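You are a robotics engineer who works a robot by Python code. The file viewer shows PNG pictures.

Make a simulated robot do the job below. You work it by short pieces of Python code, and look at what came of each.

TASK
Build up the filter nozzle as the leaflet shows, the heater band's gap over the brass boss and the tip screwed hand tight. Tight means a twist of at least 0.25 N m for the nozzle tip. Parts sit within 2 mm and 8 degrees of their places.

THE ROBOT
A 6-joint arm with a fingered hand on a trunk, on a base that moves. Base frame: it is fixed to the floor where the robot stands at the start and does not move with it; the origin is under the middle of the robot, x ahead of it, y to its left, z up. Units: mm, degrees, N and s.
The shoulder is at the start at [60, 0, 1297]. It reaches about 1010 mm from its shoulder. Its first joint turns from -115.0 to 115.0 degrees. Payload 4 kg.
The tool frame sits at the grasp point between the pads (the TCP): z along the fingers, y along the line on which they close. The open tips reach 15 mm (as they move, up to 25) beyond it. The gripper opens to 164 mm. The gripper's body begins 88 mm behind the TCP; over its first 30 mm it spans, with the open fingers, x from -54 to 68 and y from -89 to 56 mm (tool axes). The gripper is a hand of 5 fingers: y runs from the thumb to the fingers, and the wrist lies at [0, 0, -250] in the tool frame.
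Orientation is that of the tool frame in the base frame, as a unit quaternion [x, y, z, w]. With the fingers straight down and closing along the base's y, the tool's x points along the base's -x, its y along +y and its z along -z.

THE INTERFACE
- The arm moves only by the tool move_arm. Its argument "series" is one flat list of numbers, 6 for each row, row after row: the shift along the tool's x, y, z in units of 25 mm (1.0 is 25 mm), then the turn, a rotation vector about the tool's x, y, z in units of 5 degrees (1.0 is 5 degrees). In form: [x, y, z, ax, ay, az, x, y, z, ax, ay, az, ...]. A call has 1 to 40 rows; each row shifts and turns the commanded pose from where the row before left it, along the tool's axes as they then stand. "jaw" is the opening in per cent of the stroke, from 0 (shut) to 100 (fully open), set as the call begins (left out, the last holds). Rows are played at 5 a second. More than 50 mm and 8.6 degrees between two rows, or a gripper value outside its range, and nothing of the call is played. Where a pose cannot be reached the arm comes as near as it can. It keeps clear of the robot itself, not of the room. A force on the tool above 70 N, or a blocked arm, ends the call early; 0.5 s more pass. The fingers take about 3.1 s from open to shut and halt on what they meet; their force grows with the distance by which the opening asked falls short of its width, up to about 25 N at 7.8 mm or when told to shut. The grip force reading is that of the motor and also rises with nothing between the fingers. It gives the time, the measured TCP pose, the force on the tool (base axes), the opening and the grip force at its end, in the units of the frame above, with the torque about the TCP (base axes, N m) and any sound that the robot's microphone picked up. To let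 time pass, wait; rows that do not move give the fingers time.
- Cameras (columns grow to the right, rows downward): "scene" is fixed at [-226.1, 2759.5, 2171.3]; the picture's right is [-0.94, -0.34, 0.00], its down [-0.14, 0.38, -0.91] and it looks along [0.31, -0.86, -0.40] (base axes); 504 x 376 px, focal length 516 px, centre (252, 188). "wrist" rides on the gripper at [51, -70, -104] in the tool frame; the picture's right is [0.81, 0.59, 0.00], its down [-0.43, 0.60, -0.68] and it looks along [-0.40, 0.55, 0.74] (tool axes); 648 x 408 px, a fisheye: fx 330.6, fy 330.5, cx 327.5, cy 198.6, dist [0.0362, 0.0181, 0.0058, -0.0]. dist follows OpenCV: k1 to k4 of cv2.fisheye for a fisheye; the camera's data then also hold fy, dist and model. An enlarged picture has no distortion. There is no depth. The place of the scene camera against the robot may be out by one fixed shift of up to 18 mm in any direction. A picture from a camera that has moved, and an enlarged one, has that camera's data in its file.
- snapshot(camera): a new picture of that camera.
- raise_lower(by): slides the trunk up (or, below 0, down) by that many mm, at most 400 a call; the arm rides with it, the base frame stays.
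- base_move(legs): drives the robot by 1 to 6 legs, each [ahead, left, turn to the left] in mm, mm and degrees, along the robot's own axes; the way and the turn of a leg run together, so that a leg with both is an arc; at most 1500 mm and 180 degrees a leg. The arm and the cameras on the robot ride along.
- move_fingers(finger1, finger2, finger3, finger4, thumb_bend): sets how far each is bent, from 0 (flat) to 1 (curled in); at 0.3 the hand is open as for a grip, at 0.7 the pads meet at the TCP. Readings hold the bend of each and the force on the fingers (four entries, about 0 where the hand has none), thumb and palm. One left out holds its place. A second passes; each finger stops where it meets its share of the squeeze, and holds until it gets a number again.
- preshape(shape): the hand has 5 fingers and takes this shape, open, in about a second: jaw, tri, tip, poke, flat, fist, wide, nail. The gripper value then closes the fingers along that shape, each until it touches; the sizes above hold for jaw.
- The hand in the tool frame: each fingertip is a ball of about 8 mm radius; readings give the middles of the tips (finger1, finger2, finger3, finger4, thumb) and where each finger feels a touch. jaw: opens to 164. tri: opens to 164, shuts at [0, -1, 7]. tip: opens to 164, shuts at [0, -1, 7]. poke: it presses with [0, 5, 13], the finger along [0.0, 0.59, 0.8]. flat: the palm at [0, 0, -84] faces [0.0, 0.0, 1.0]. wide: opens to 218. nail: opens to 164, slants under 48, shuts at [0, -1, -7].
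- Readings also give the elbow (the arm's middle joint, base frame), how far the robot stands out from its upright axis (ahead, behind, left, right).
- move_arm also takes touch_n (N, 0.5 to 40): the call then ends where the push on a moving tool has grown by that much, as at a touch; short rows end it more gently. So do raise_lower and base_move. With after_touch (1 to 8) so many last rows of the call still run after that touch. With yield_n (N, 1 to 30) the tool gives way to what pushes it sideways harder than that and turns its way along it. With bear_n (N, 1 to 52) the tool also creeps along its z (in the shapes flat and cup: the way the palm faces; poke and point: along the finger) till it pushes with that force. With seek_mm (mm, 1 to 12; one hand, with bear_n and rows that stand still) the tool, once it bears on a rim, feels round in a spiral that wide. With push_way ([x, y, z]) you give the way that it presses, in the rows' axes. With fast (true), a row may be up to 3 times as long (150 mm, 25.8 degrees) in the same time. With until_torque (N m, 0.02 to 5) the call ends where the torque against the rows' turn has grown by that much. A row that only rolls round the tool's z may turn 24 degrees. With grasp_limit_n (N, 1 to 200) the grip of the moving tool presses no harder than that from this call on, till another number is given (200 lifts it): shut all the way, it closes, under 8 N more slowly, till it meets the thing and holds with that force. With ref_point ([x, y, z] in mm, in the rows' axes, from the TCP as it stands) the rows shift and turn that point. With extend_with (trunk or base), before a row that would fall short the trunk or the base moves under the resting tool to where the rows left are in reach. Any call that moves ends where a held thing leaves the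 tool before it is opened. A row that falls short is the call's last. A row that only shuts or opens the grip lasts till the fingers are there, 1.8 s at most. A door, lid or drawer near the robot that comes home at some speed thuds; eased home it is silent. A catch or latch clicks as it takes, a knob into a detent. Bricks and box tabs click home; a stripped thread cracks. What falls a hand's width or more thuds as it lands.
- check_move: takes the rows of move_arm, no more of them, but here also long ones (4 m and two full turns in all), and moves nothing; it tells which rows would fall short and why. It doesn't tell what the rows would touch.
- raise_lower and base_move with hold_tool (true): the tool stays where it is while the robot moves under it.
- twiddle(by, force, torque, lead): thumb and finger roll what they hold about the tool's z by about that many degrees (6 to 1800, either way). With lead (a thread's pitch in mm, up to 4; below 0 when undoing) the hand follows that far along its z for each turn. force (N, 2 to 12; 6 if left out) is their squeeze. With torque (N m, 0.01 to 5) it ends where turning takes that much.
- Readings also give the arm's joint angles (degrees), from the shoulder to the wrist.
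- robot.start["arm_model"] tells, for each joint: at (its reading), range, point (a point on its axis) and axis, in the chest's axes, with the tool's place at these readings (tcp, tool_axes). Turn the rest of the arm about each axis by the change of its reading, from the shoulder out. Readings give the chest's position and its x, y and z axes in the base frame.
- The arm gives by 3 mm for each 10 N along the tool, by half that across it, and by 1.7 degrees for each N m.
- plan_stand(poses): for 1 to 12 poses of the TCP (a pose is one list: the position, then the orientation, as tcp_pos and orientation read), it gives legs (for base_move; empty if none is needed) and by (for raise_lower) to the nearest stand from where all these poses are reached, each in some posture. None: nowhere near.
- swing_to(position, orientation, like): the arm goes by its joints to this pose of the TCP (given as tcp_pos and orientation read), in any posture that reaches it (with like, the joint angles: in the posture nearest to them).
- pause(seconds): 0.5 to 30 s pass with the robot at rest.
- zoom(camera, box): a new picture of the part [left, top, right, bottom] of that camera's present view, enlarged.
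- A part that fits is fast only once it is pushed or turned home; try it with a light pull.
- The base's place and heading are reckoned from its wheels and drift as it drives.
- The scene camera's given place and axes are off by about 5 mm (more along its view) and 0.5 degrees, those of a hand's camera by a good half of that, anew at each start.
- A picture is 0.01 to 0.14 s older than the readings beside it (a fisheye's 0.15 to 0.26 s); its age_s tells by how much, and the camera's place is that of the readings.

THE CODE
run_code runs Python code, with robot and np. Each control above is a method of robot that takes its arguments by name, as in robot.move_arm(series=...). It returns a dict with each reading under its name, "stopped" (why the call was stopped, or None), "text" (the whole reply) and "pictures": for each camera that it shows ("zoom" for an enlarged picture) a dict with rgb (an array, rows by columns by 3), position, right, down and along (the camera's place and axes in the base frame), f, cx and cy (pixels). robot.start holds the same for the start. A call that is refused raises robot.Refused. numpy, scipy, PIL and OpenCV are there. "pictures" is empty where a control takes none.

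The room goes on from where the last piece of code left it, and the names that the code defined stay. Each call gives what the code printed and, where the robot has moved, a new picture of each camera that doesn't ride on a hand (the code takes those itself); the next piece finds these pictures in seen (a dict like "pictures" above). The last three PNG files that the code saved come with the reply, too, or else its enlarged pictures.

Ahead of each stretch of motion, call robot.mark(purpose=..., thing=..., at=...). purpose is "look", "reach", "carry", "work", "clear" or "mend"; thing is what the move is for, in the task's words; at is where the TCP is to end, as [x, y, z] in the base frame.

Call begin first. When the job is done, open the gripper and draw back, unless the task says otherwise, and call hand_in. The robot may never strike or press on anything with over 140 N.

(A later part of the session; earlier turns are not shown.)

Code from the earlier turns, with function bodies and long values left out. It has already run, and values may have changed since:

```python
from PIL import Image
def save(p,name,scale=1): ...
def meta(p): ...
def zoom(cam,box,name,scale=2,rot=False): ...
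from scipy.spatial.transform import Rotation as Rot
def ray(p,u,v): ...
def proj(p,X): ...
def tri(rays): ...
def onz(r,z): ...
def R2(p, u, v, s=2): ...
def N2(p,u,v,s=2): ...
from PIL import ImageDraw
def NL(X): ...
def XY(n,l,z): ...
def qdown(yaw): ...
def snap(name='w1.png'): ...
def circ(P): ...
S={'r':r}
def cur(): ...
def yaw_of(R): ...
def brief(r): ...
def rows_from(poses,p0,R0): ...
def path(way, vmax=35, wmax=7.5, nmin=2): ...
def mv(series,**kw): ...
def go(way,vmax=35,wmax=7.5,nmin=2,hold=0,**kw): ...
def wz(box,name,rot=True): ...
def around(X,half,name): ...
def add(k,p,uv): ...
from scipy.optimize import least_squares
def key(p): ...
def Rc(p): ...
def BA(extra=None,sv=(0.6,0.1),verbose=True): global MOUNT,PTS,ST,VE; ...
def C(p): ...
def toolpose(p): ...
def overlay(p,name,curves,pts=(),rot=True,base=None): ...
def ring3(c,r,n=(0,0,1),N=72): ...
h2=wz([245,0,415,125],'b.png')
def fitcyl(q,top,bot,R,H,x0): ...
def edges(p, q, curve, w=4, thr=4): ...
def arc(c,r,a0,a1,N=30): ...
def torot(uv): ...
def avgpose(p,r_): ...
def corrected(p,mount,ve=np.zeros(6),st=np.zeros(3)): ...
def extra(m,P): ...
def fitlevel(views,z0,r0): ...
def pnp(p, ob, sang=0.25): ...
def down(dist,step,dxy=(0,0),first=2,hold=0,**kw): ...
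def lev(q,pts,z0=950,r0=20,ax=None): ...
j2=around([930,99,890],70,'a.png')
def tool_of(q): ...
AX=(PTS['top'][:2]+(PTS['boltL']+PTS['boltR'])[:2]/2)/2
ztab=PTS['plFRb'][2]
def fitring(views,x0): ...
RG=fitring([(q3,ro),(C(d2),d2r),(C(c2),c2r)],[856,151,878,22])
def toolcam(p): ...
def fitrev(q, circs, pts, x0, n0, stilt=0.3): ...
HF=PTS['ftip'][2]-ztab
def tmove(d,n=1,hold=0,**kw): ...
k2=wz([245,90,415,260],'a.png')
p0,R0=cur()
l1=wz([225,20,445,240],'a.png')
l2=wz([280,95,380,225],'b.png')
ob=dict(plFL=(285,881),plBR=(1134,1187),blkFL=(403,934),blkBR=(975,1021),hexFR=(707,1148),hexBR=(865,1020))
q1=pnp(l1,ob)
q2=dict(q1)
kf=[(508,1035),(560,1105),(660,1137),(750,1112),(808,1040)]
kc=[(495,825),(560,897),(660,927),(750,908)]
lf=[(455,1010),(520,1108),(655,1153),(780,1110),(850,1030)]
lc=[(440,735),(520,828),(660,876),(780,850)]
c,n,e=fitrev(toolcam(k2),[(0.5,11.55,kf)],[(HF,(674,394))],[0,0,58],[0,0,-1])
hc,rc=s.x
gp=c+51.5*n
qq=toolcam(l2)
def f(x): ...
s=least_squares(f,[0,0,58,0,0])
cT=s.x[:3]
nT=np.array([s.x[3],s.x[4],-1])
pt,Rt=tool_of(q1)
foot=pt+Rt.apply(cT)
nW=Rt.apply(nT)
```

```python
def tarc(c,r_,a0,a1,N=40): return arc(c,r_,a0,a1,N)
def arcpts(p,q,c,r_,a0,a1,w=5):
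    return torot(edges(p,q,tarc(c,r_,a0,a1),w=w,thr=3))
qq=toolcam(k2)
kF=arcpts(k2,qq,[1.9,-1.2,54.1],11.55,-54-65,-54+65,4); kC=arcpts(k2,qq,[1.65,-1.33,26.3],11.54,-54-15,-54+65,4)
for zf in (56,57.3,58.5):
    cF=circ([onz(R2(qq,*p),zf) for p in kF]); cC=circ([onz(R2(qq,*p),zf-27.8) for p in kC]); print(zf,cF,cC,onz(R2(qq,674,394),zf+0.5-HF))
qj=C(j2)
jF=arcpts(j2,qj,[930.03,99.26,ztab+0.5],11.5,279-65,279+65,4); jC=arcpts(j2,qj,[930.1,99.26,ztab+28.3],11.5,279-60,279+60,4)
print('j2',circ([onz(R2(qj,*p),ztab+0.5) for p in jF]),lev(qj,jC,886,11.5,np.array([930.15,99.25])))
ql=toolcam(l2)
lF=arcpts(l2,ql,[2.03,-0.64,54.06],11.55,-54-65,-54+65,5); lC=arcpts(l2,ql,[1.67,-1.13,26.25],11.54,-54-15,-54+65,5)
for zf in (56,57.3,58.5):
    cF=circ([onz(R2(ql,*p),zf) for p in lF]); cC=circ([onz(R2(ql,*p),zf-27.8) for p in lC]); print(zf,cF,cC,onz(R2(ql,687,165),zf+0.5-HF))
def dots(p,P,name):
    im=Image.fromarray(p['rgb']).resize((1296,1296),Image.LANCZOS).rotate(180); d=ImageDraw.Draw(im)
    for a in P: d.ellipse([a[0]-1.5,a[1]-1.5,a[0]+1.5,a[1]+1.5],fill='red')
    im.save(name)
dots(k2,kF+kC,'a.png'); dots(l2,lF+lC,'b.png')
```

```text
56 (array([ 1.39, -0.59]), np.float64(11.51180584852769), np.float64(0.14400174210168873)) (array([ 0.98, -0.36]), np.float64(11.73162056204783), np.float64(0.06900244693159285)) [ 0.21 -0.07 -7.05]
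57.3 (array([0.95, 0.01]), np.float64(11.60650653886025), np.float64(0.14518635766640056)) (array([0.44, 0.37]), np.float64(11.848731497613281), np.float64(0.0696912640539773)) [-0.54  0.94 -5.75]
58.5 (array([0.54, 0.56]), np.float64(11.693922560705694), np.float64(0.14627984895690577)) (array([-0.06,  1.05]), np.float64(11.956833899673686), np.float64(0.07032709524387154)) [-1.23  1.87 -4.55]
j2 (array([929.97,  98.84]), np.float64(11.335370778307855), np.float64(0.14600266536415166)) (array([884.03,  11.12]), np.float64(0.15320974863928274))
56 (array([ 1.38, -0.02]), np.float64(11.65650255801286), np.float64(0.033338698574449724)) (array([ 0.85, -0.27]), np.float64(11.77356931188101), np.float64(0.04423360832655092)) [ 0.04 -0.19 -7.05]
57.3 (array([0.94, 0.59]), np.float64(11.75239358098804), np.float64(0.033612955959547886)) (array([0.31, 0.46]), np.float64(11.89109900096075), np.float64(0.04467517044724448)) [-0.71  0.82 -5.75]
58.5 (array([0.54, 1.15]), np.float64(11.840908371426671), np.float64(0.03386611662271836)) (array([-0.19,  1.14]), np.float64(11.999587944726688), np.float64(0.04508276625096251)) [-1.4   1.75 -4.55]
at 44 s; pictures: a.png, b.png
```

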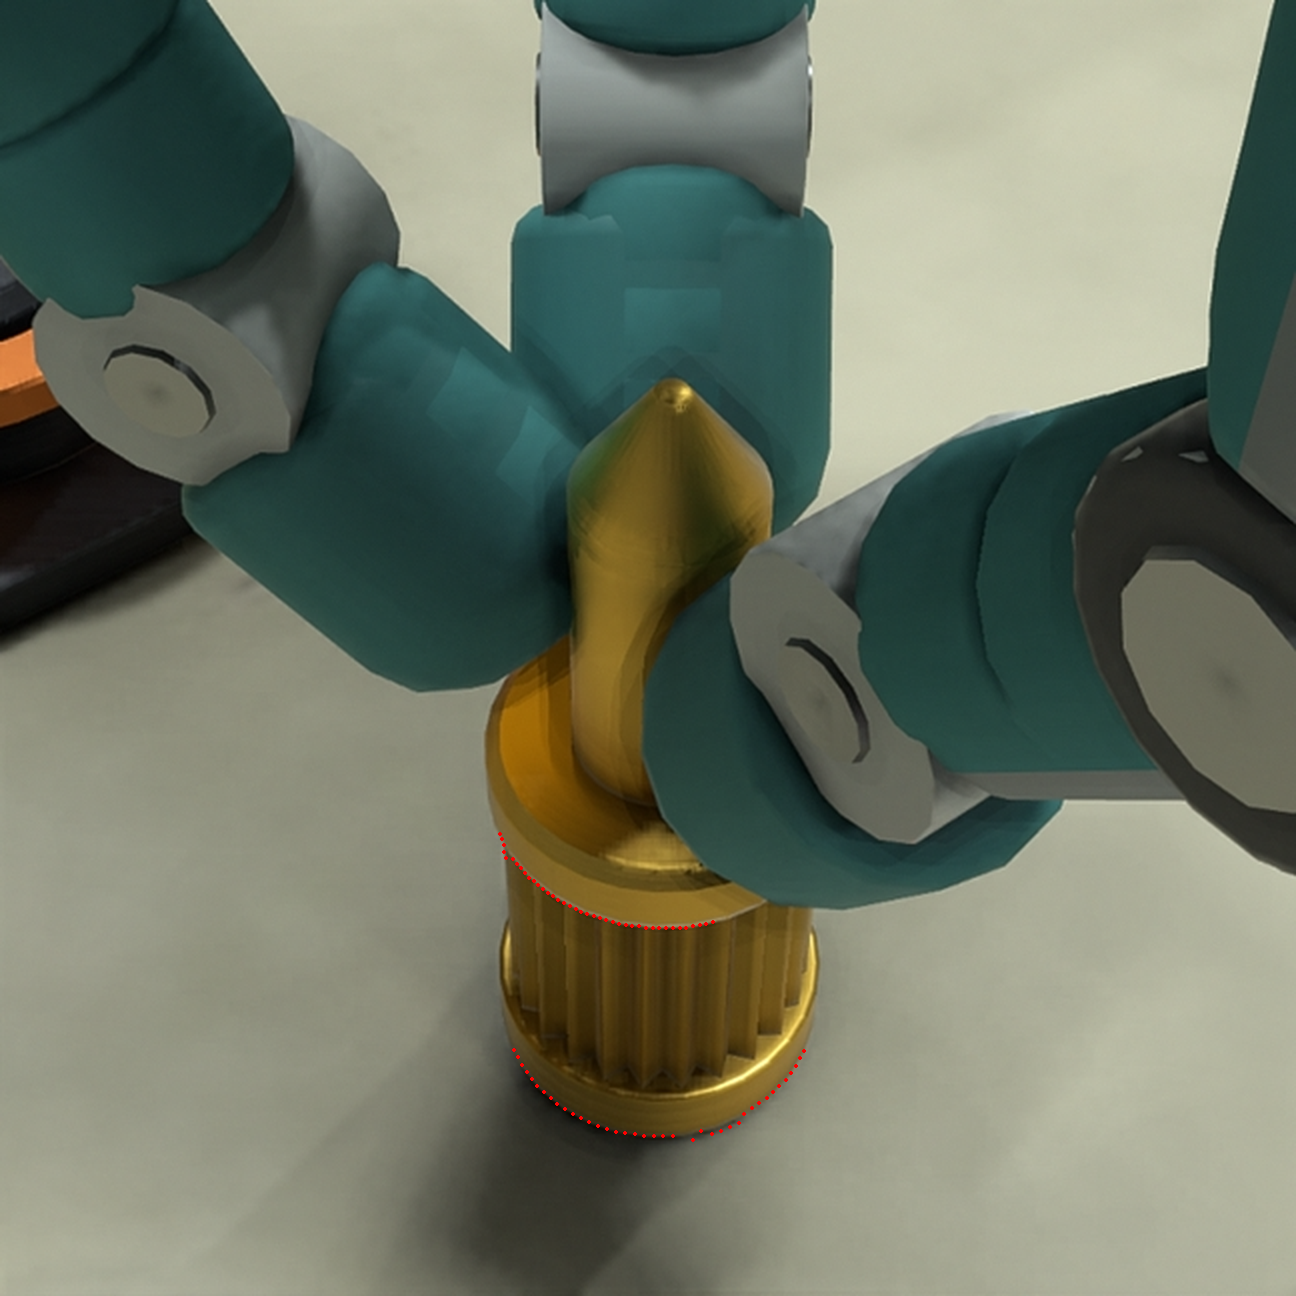

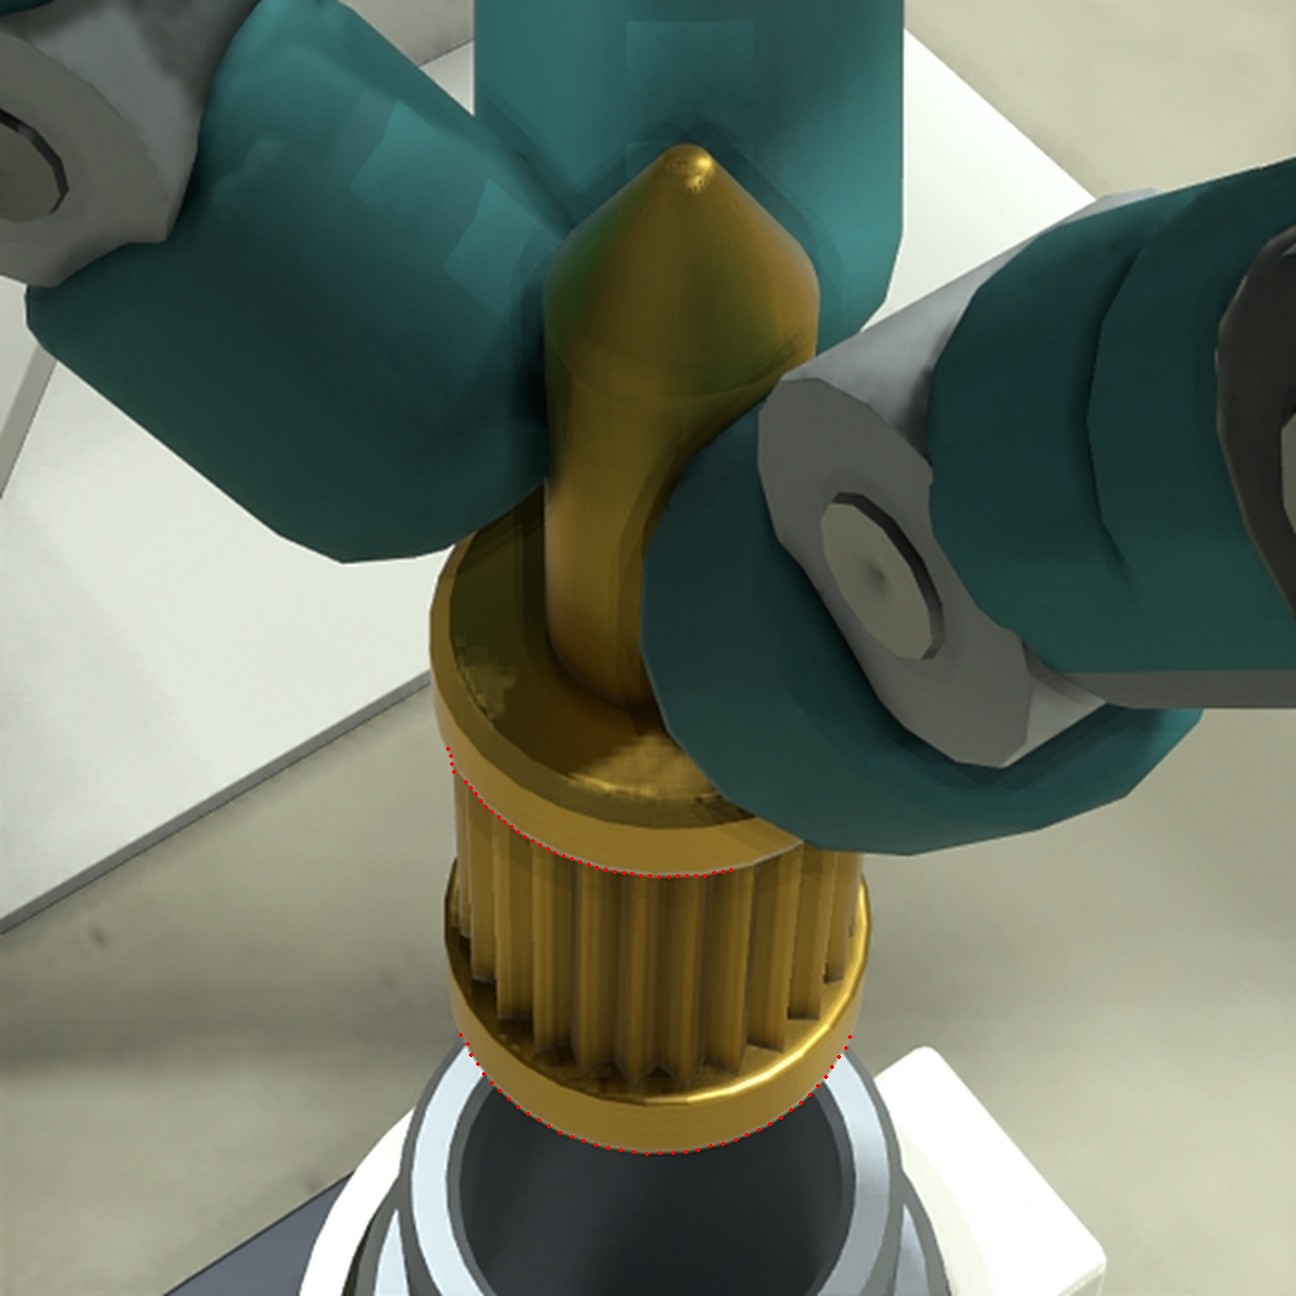

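```python
p0,R0=cur()
dR=Rot.from_rotvec(np.radians([0.5,-0.6,0])); ft=p0+R0.apply([1.5,0,57])
p1=ft+dR.apply(p0-ft)+[-0.4,0.9,0]
go([(p1+[0,0,-10],dR*R0),(p1+[0,0,-25],dR*R0)],vmax=8,hold=1)
m1=wz([225,20,445,240],'a.png')
m2=wz([280,95,380,225],'b.png')
```

```text
t 45.8 tcp [658.7, 194.4, 1034.4] yaw 45.4 tilt (0.57 0.12) F [-1.1, 0.2, -1.5] T [0.01, -0.03, -0.03] gap 6.2 grip 11.9 stopped None
   tips [[6.5, 9.3, 7.0], [-5.9, 7.4, 7.2], [1.0, -10.9, 6.6]] ff [0.0, 6.2, 8.1, 0.1, 12.1, 0.0] j [22.2, 15.2, 0.0, 138.0, 0.0, 26.2, -112.3]
at 46 s; pictures: scene, a.png, b.png
```

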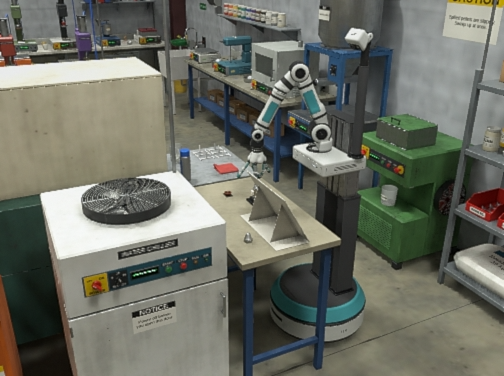

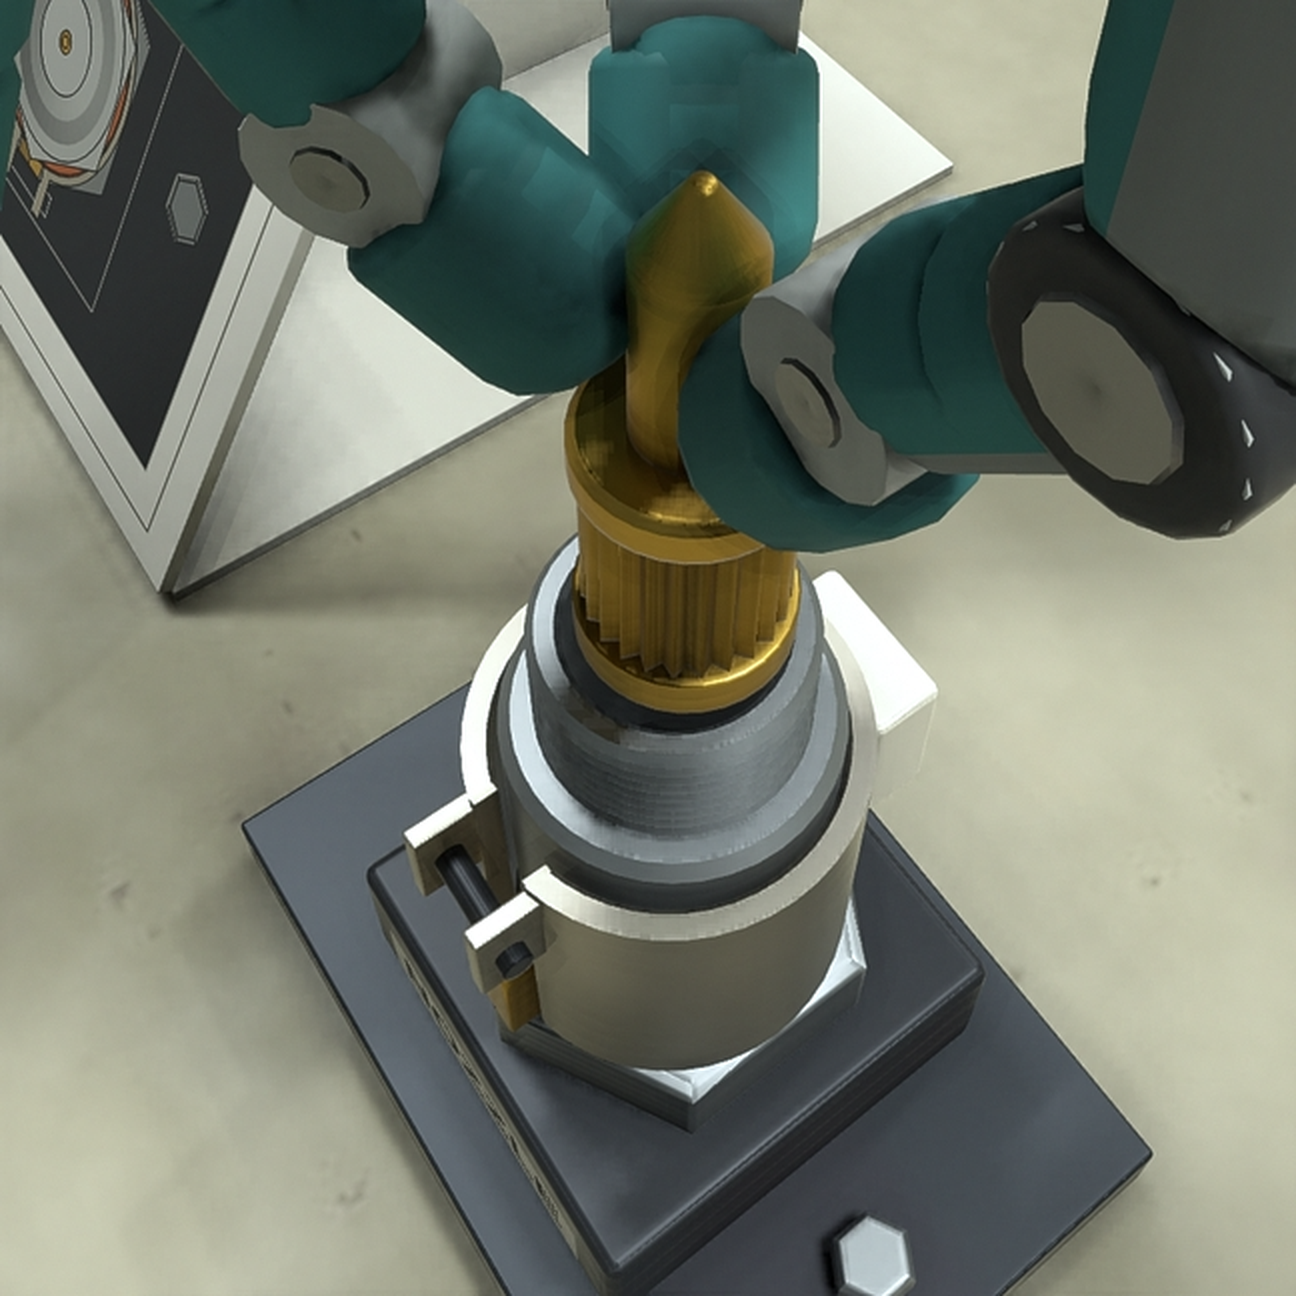

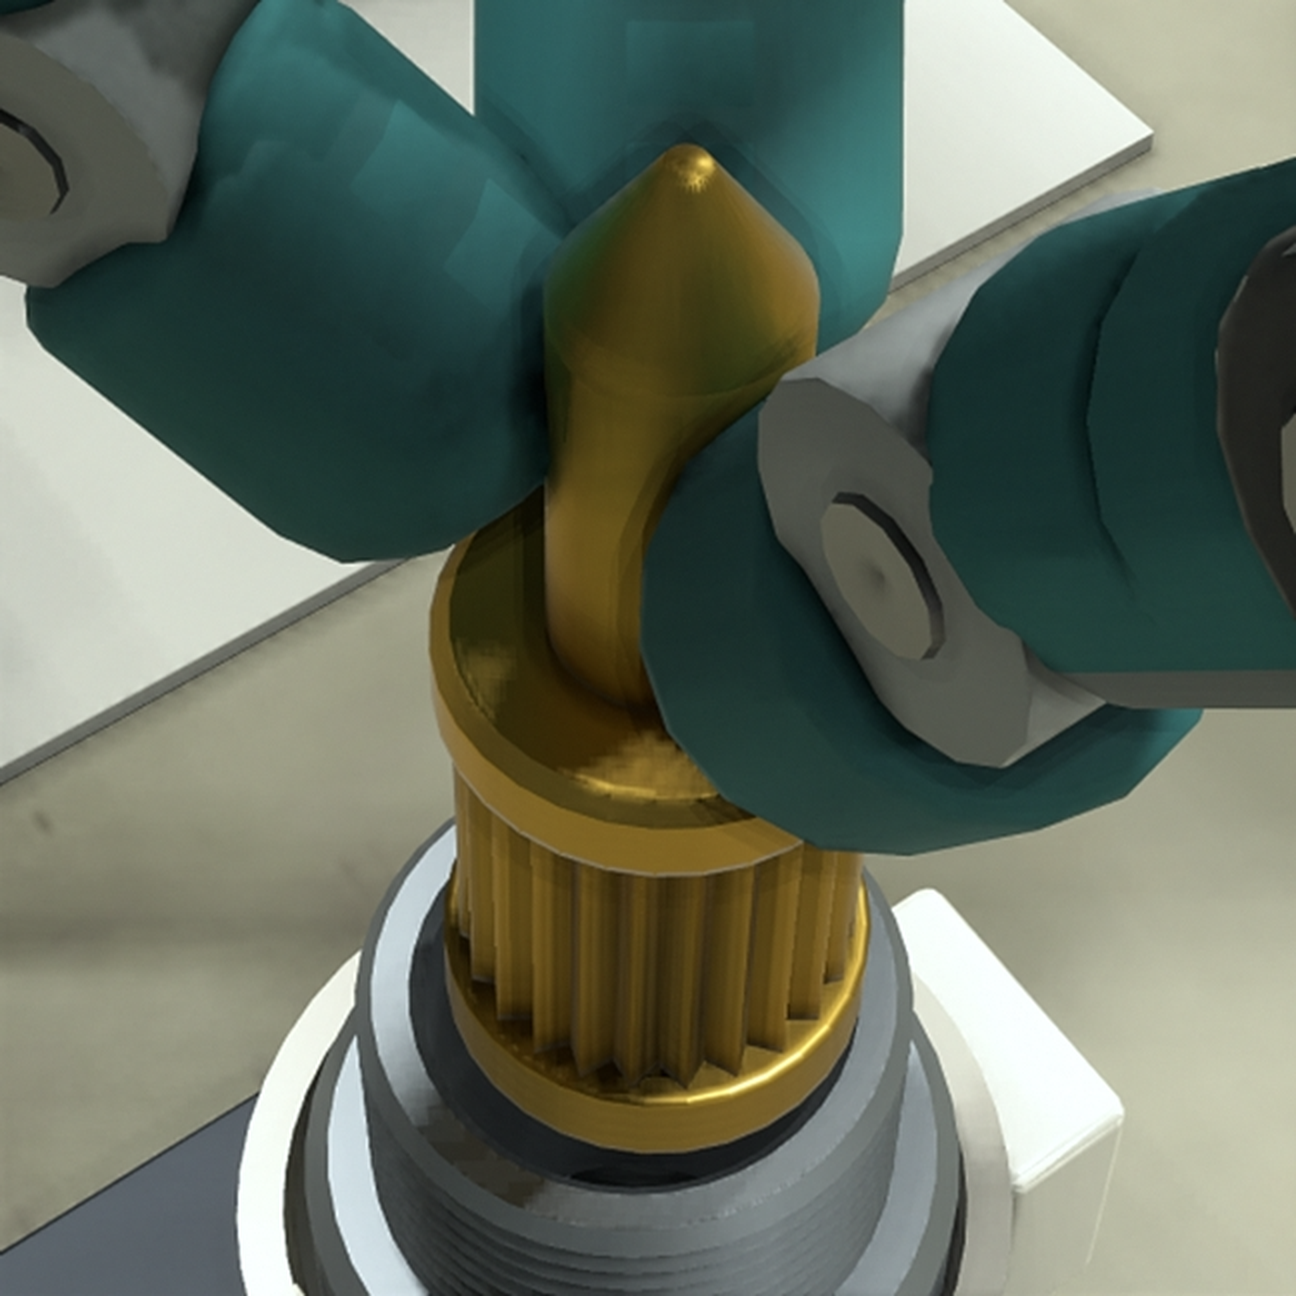

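```python
avgpose(m1,m1['state'])
ob=dict(plFL=(242,826),plBR=(1153,1154),blkFL=(367,874),blkBR=(983,968),blkFR=(615,1274),hexFR=(694,1100),hexBR=(866,966),boltR=(873,1255))
q1=pnp(m1,ob); pt,Rt=tool_of(q1)
for cT in ([1.38,0,56.5],[0.94,0.6,57.8],[1.8,-0.6,55.3]):
    foot=pt+Rt.apply(cT); print('foot',foot,'off',foot[:2]-AX)
print('tool',pt,'filter tilt',np.degrees(Rt.apply([-1.35/63,-0.1/63,-1])[:2]))
```

```text
pnp [ 0.32 -0.64  0.36 -0.01  0.   -0.05] rms 0.7078835768355282
foot [659.48 192.57 977.97] off [ 1.45 -0.48]
foot [659.37 193.3  976.67] off [1.35 0.26]
foot [659.6  191.84 979.17] off [ 1.57 -1.21]
tool [ 659.99  193.35 1034.48] filter tilt [0.46 0.61]
at 46 s; pictures: none, as the robot has not moved
```

```python
p0,R0=cur()
poses=[(p0+[-1.45,0.5,-d],R0) for d in [0.5,1.5]+list(np.arange(4,50,3.0))]
r=mv(rows_from(poses,p0,R0),touch_n=4); print(r.get('touch'))
n1=wz([225,20,445,240],'a.png')
n2=wz([280,95,380,225],'b.png')
```

```text
t 49.6 tcp [656.6, 193.6, 994.1] yaw 45.4 tilt (0.62 0.01) F [0.7, -2.7, 0.8] T [-0.03, -0.05, -0.02] gap 5.2 grip 11.6 stopped stopped in row 16: the force on the tool changed by as much as was asked; the commanded pose now lies on the row's line, as far along as the tool got
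   tips [[6.5, 9.3, 7.0], [-5.9, 7.4, 7.2], [0.3, -11.8, 6.7]] ff [0.1, 5.7, 6.4, 0.0, 13.5, 0.1] j [22.0, 21.8, 0.0, 137.8, -0.3, 19.8, -111.8]
[None, [4.8, 3.4, 7.6], [-3.0, 3.6, 6.6], None, [0.5, -7.0, 8.8]]
at 50 s; pictures: scene, a.png, b.png
```

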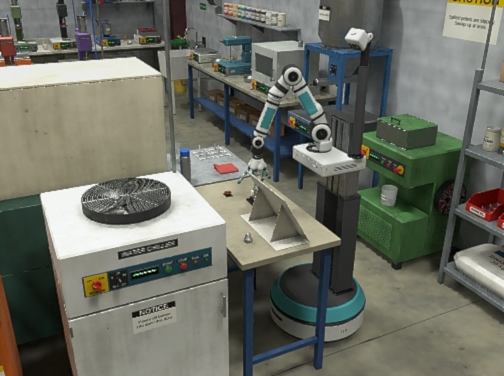

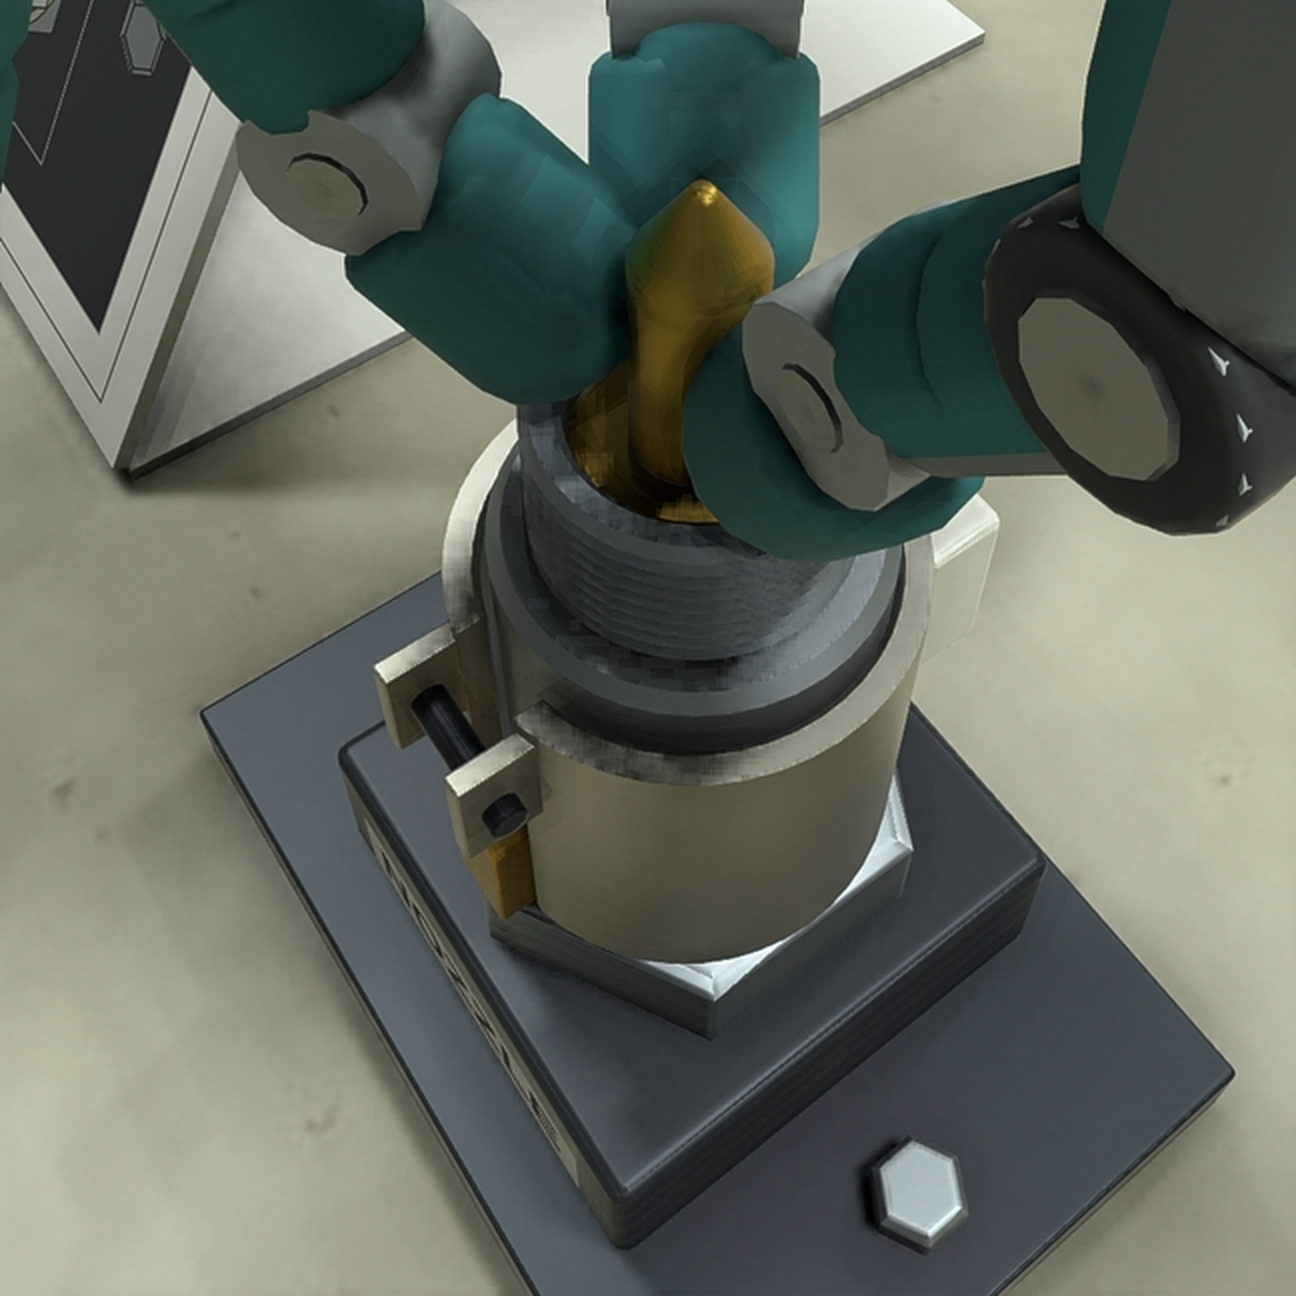

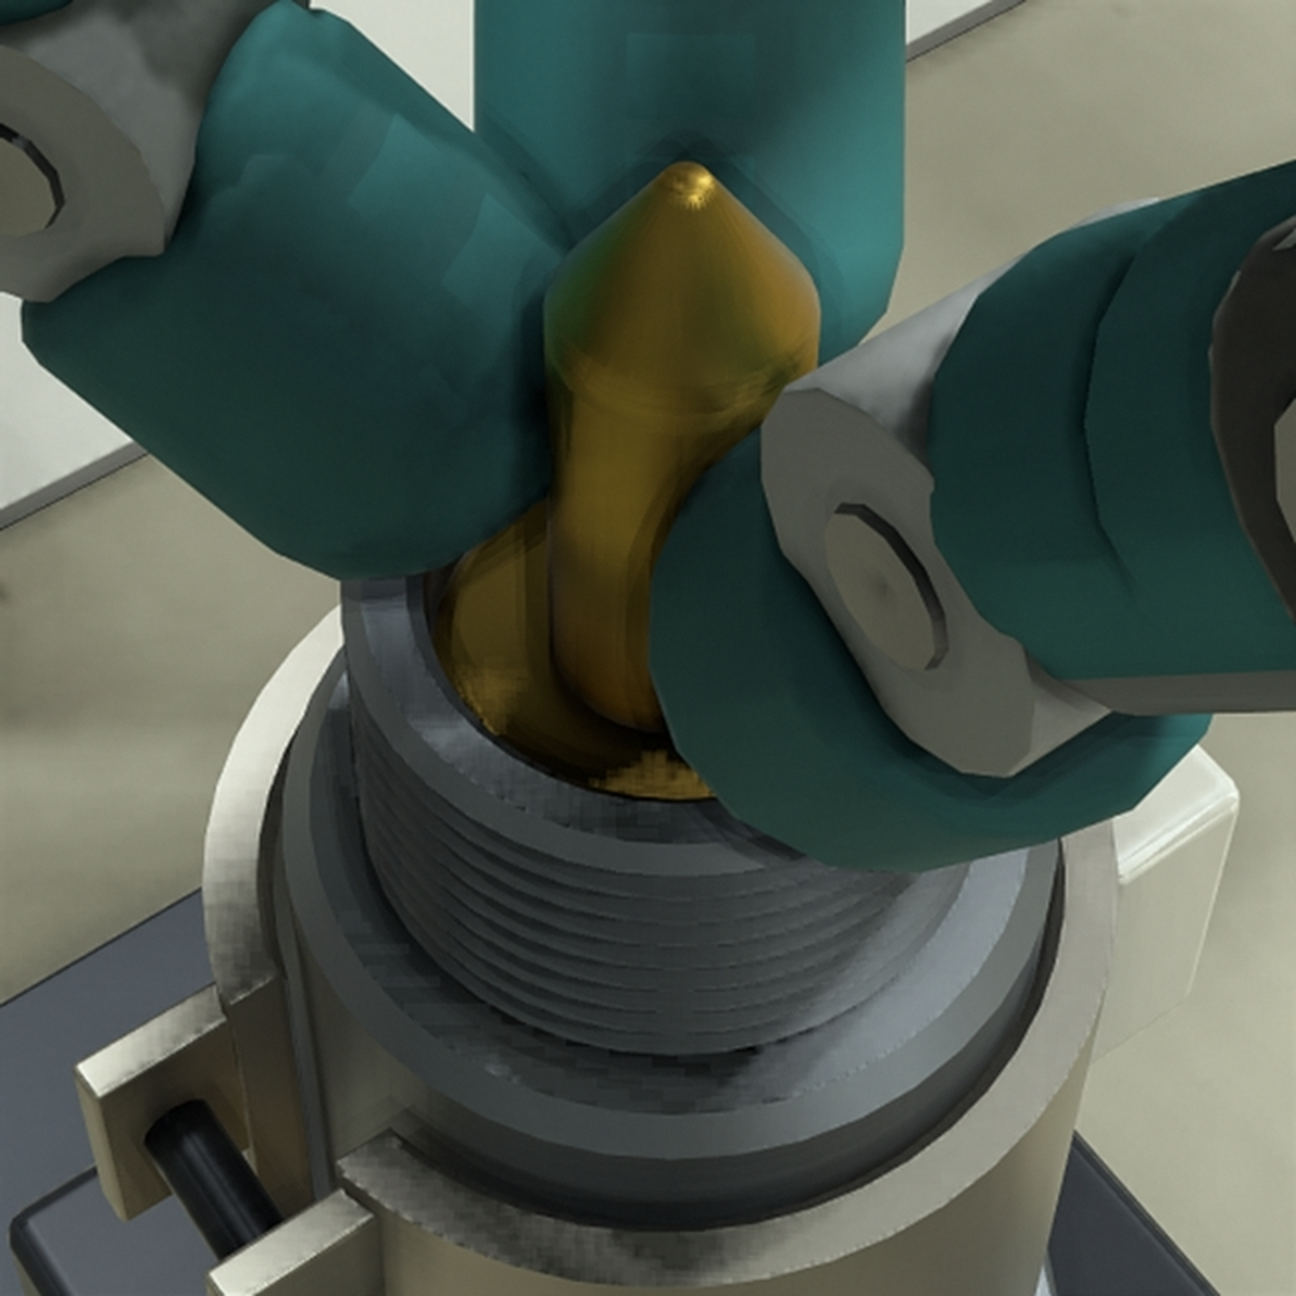

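```python
q1=pnp(l1,dict(plFL=(285,881),plBR=(1134,1187),blkFL=(403,934),blkBR=(975,1021),hexFR=(707,1148),hexBR=(865,1020)))
def on_cyl(r_,R,far=True,ax=None):
    ax=AX if ax is None else ax; o,d=r_; a=d[:2]@d[:2]; b=2*(o[:2]-ax)@d[:2]; c=(o[:2]-ax)@(o[:2]-ax)-R*R; t=(-b+(1 if far else -1)*np.sqrt(b*b-4*a*c))/(2*a); return o+d*t
print('bore floor',on_cyl(R2(q1,688,795),12),on_cyl(R2(q1,640,805),12),on_cyl(R2(C(h2),620,303),12))
avgpose(n1,n1['state'])
ob=dict(plFL=(201,714),plBR=(1236,1073),blkFL=(338,756),blkBR=(1044,861),blkFR=(624,1195),hexFR=(714,999),hexBR=(912,848),boltR=(919,1186))
qn=pnp(n1,ob)
def on_axis(r_,ax=None):
    ax=AX if ax is None else ax; o,d=r_; t=((ax-o[:2])@d[:2])/(d[:2]@d[:2]); return o+d*t
X=on_axis(R2(qn,704,192)); print('filter tip',X,'foot z',X[2]-HF)
```

```text
pnp [-0.3  -0.09 -0.09 -0.01 -0.02 -0.08] rms 0.43159700773528314
bore floor [656.49 204.95 928.86] [650.15 202.11 929.65] [656.58 204.96 928.59]
pnp [ 1.02  0.01 -0.03 -0.04  0.04 -0.03] rms 0.9504984147427115
filter tip [ 658.15  193.07 1001.16] foot z 937.6083414030492
at 50 s; pictures: none, as the robot has not moved
```

```python
r=down(4.6,1.6,(0.2,-0.9),first=1,touch_n=6); print(r.get('touch'))
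robot.mark(purpose='clear',thing='filter insert',at=[657,193,1025])
r=mv([0.]*6,jaw=22); print(r['text'][-200:])
n3=wz([225,20,445,240],'a.png')
```

```text
t 50.9 tcp [656.9, 192.9, 994.2] yaw 45.4 tilt (0.62 0.01) F [-0.6, 0.1, -0.1] T [-0.01, -0.04, 0.01] gap 5.3 grip 12.7 stopped stopped in row 3: the force on the tool changed by as much as was asked; the commanded pose now lies on the row's line, as far along as the tool got
   tips [[6.5, 9.3, 7.0], [-5.9, 7.4, 7.2], [0.9, -11.0, 6.8]] ff [0.0, 7.0, 7.3, 0.1, 13.6, 0.0] j [22.2, 21.9, 0.0, 137.6, -0.1, 19.9, -112.2]
[None, [4.9, 4.3, 7.3], [-3.6, 4.4, 7.3], None, [-0.6, -8.0, 7.9]]
t 52.5 tcp [657.9, 193.3, 993.5] yaw 45.4 tilt (0.57 0.12) F [-0.7, 0.3, -0.3] T [-0.02, 0.01, 0.02] gap 36.7 grip 0.1 stopped None
   tips [[15.3, 21.4, 7.0], [-14.9, 21.1, 7.0], [-0.2, -25.7, 5.7]] ff [0.0, 0.0, 0.0, 0.0, 0.0, 0.1] j [22.1, 22.0, 0.0, 137.6, 0.0, 19.8, -112.2]
y, heading: [294.1, 13.8, 45.1]
stands out: [508.0, 327.0, 308.0, 316.0]
chest position: [295.4, 15.0, 1297.4]
chest axes: [[0.7045, 0.7097, -0.001], [-0.7097, 0.7045, -0.0003], [0.0005, 0.0009, 1.0]]
at 53 s; pictures: scene, a.png
```

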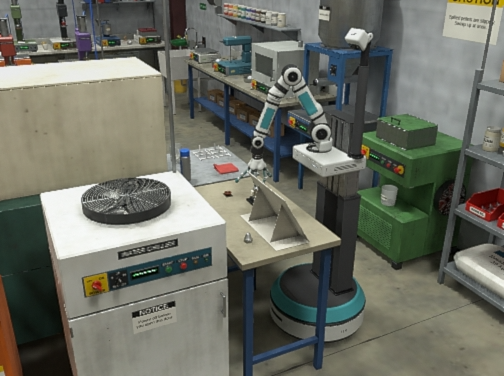

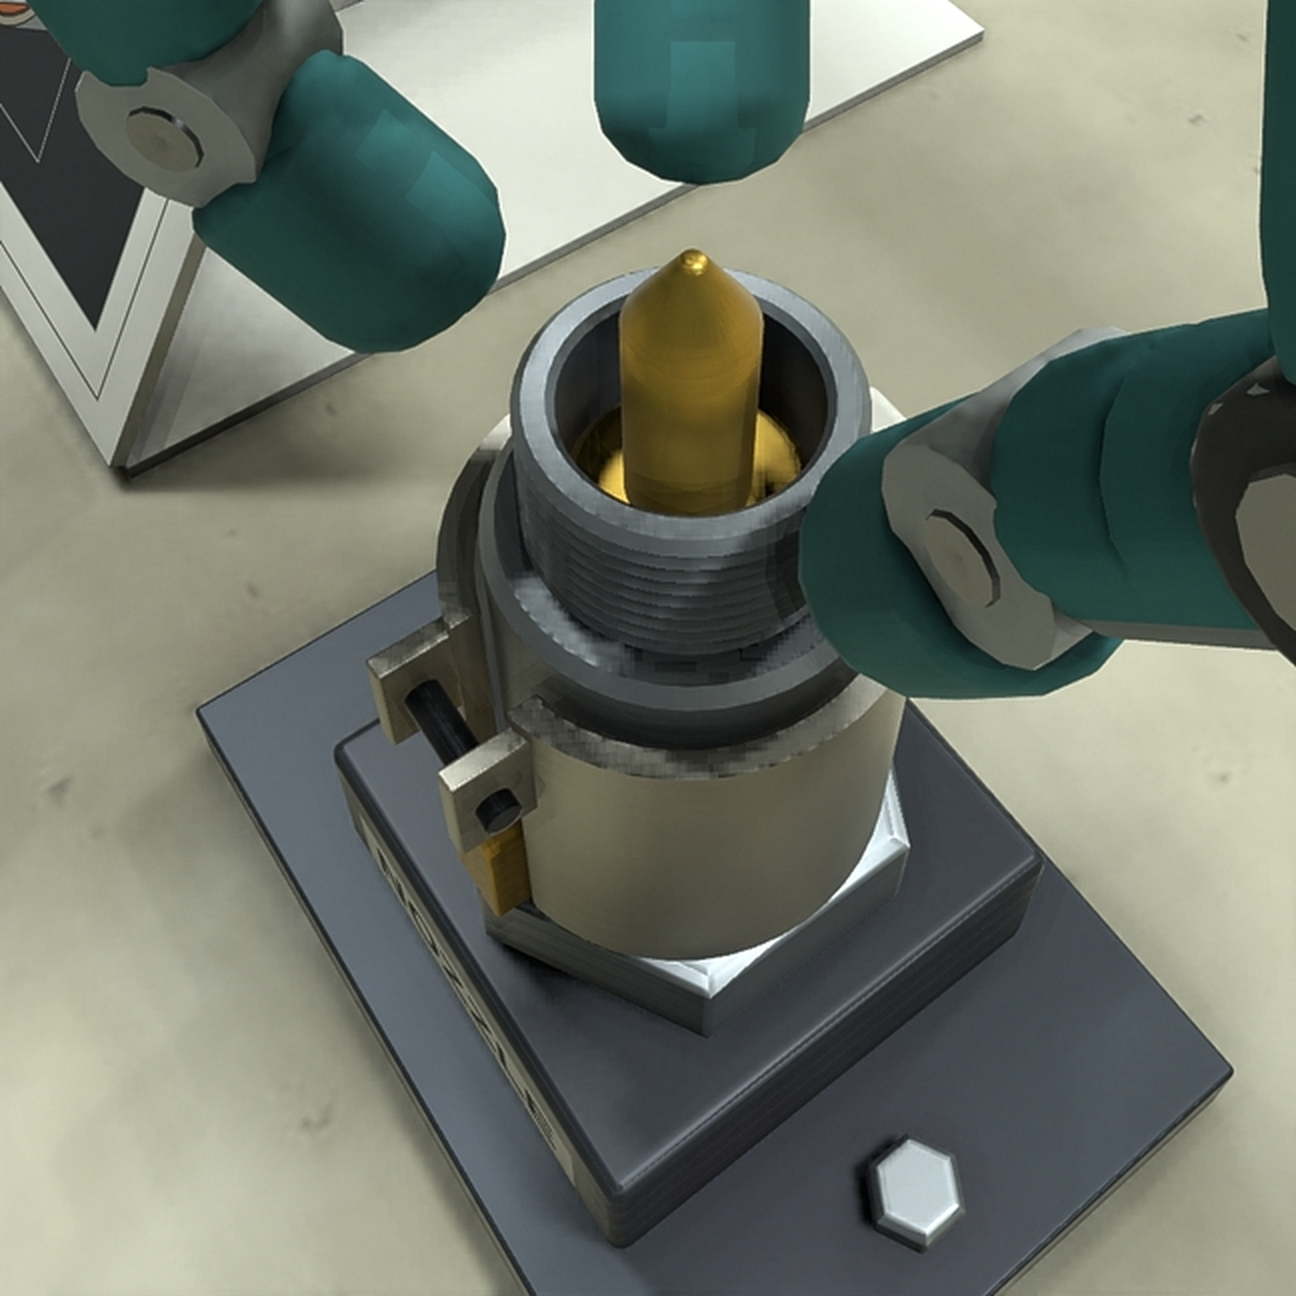

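```python
avgpose(n3,n3['state'])
ob=dict(plFL=(197,711),plBR=(1234,1071),blkFL=(333,753),blkBR=(1042,859),blkFR=(619,1193),hexFR=(709,995),hexBR=(909,845),boltR=(915,1185))
qn=pnp(n3,ob); X=on_axis(R2(qn,693,261)); print('filter tip',X,'foot z',X[2]-HF,'tool',tool_of(qn)[0])
robot.mark(purpose='reach',thing='copper ring',at=[855,152,883])
p0,R0=cur()
go([(p0+[0,0,36],45.3),([760,172,1025],45.3),([855.2,152.3,945],45.3)],vmax=28,jaw=40,hold=2)
o1=around([856,151,870],62,'a.png')
```

```text
pnp [ 0.09  0.61 -0.44  0.01 -0.01 -0.08] rms 0.937345183965637
filter tip [658.12 193.06 992.33] foot z 928.7741575678679 tool [658.58 194.21 993.41]
t 56.0 tcp [855.5, 152.0, 944.7] yaw 45.3 tilt (-0.07 0.47) F [0.2, 0.2, 0.5] T [0.01, -0.03, 0.02] gap 63.8 grip 0.0 stopped None
   tips [[24.5, 33.3, 6.8], [-24.4, 33.2, 7.3], [-0.3, -41.7, 6.6]] ff [0.0, 0.0, 0.0, 0.0, 0.1, 0.0] j [35.1, 45.2, 0.0, 102.6, 1.0, 32.2, -126.0]
at 56 s; pictures: scene, a.png
```

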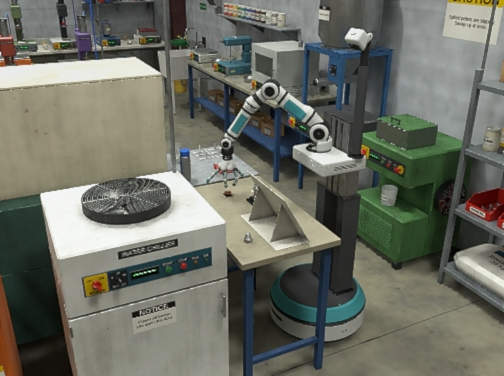

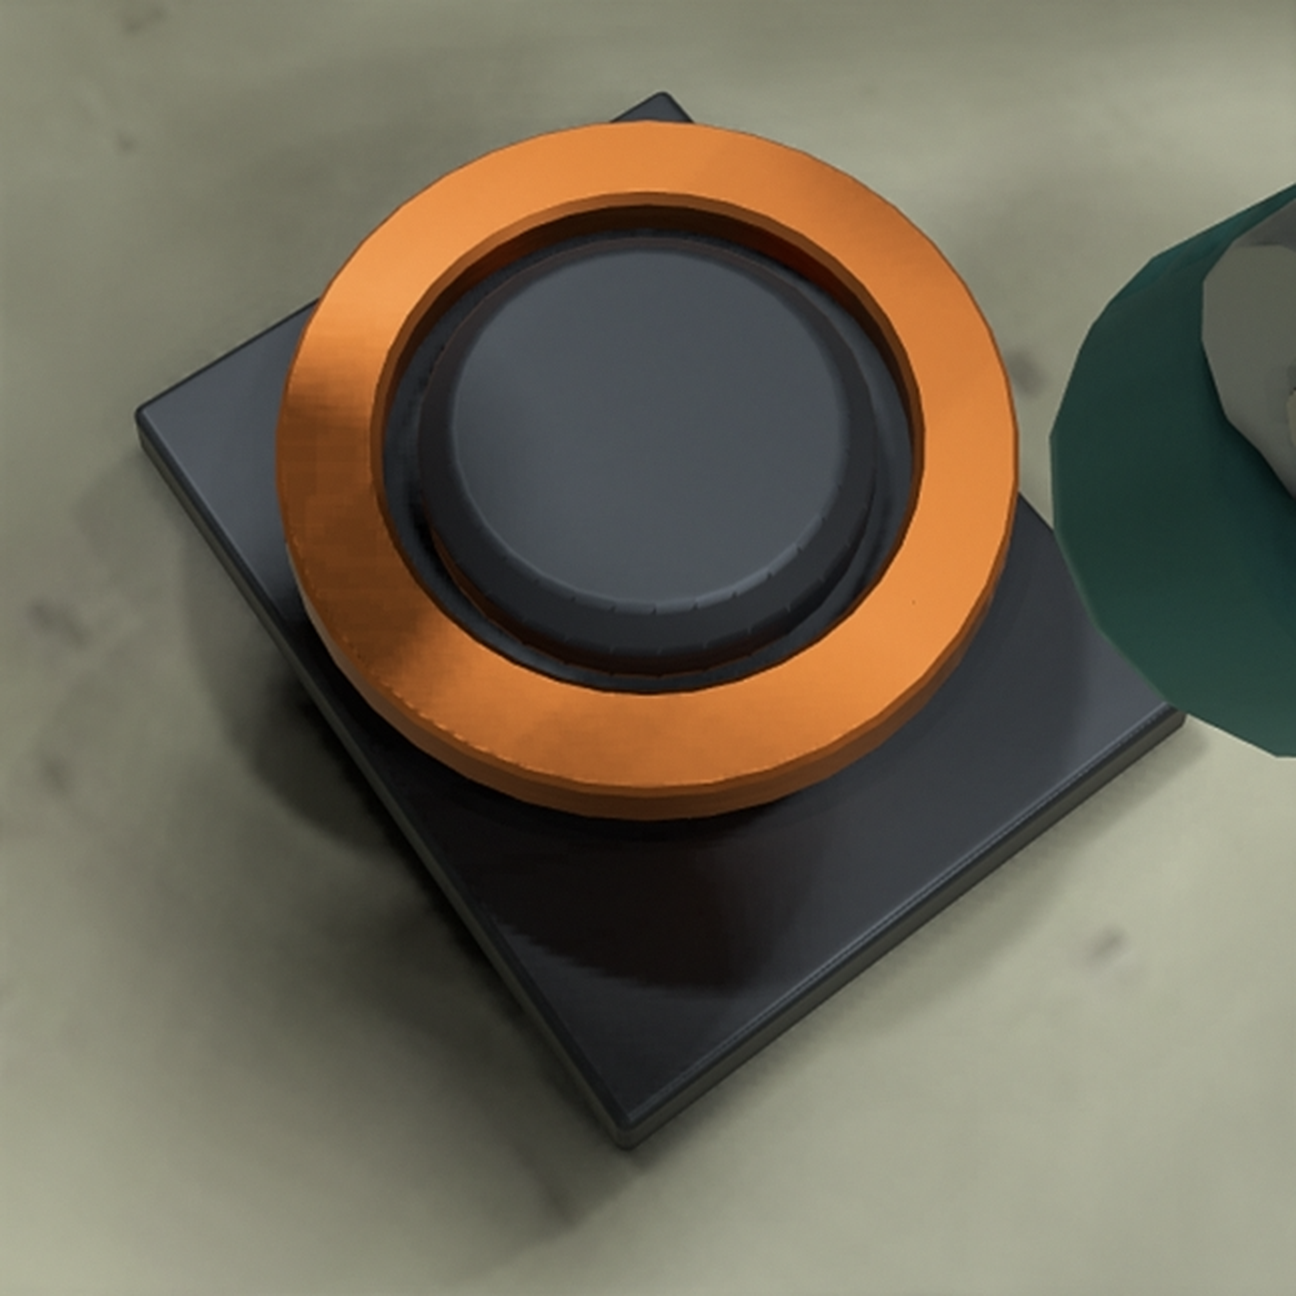

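```python
avgpose(o1,o1['state'])
qo=pnp(o1,dict(rFL=(136,412),rBL=(664,92),rFR=(628,1127),rC=(648,423)),sang=0.15); pt,Rt=tool_of(qo)
rp=arcpts(o1,qo,RG[0][:3],22.3,279+100,279+260,5); rc_=circ([onz(R2(qo,*p),877.5) for p in rp]); print('ring',rc_,'tool',pt)
tgt=np.r_[rc_[0],0]-Rt.apply([0.8,-1.5,0]); tgt[2]=883.3; d=tgt-pt; print(d)
p0,R0=cur(); R1=qdown(45.3)
go([(p0+[d[0],d[1],-25],R1),(p0+d+[0,0,5],R1)],vmax=16,jaw=35,hold=1)
o2=wz([225,70,445,290],'a.png')
```

```text
pnp [ 0.28 -0.08  0.73 -0.07 -0.06  0.11] rms 0.6274773641026508
ring (array([856.1 , 151.54]), np.float64(22.014458388644208), np.float64(0.06738821670003342)) tool [856.41 151.68 945.45]
[ -0.82   1.48 -62.15]
t 57.5 tcp [853.8, 152.2, 886.8] yaw 45.3 tilt (-0.04 0.11) F [0.2, 0.1, -0.3] T [0.02, 0.01, 0.0] gap 57.2 grip 0.1 stopped None
   tips [[21.9, 30.0, 7.4], [-20.3, 29.8, 7.0], [0.2, -37.3, 7.2]] ff [0.0, 0.1, 0.0, 0.1, 0.0, 0.0] j [34.7, 52.7, 0.0, 100.0, 0.1, 27.3, -124.8]
at 58 s; pictures: scene, a.png
```

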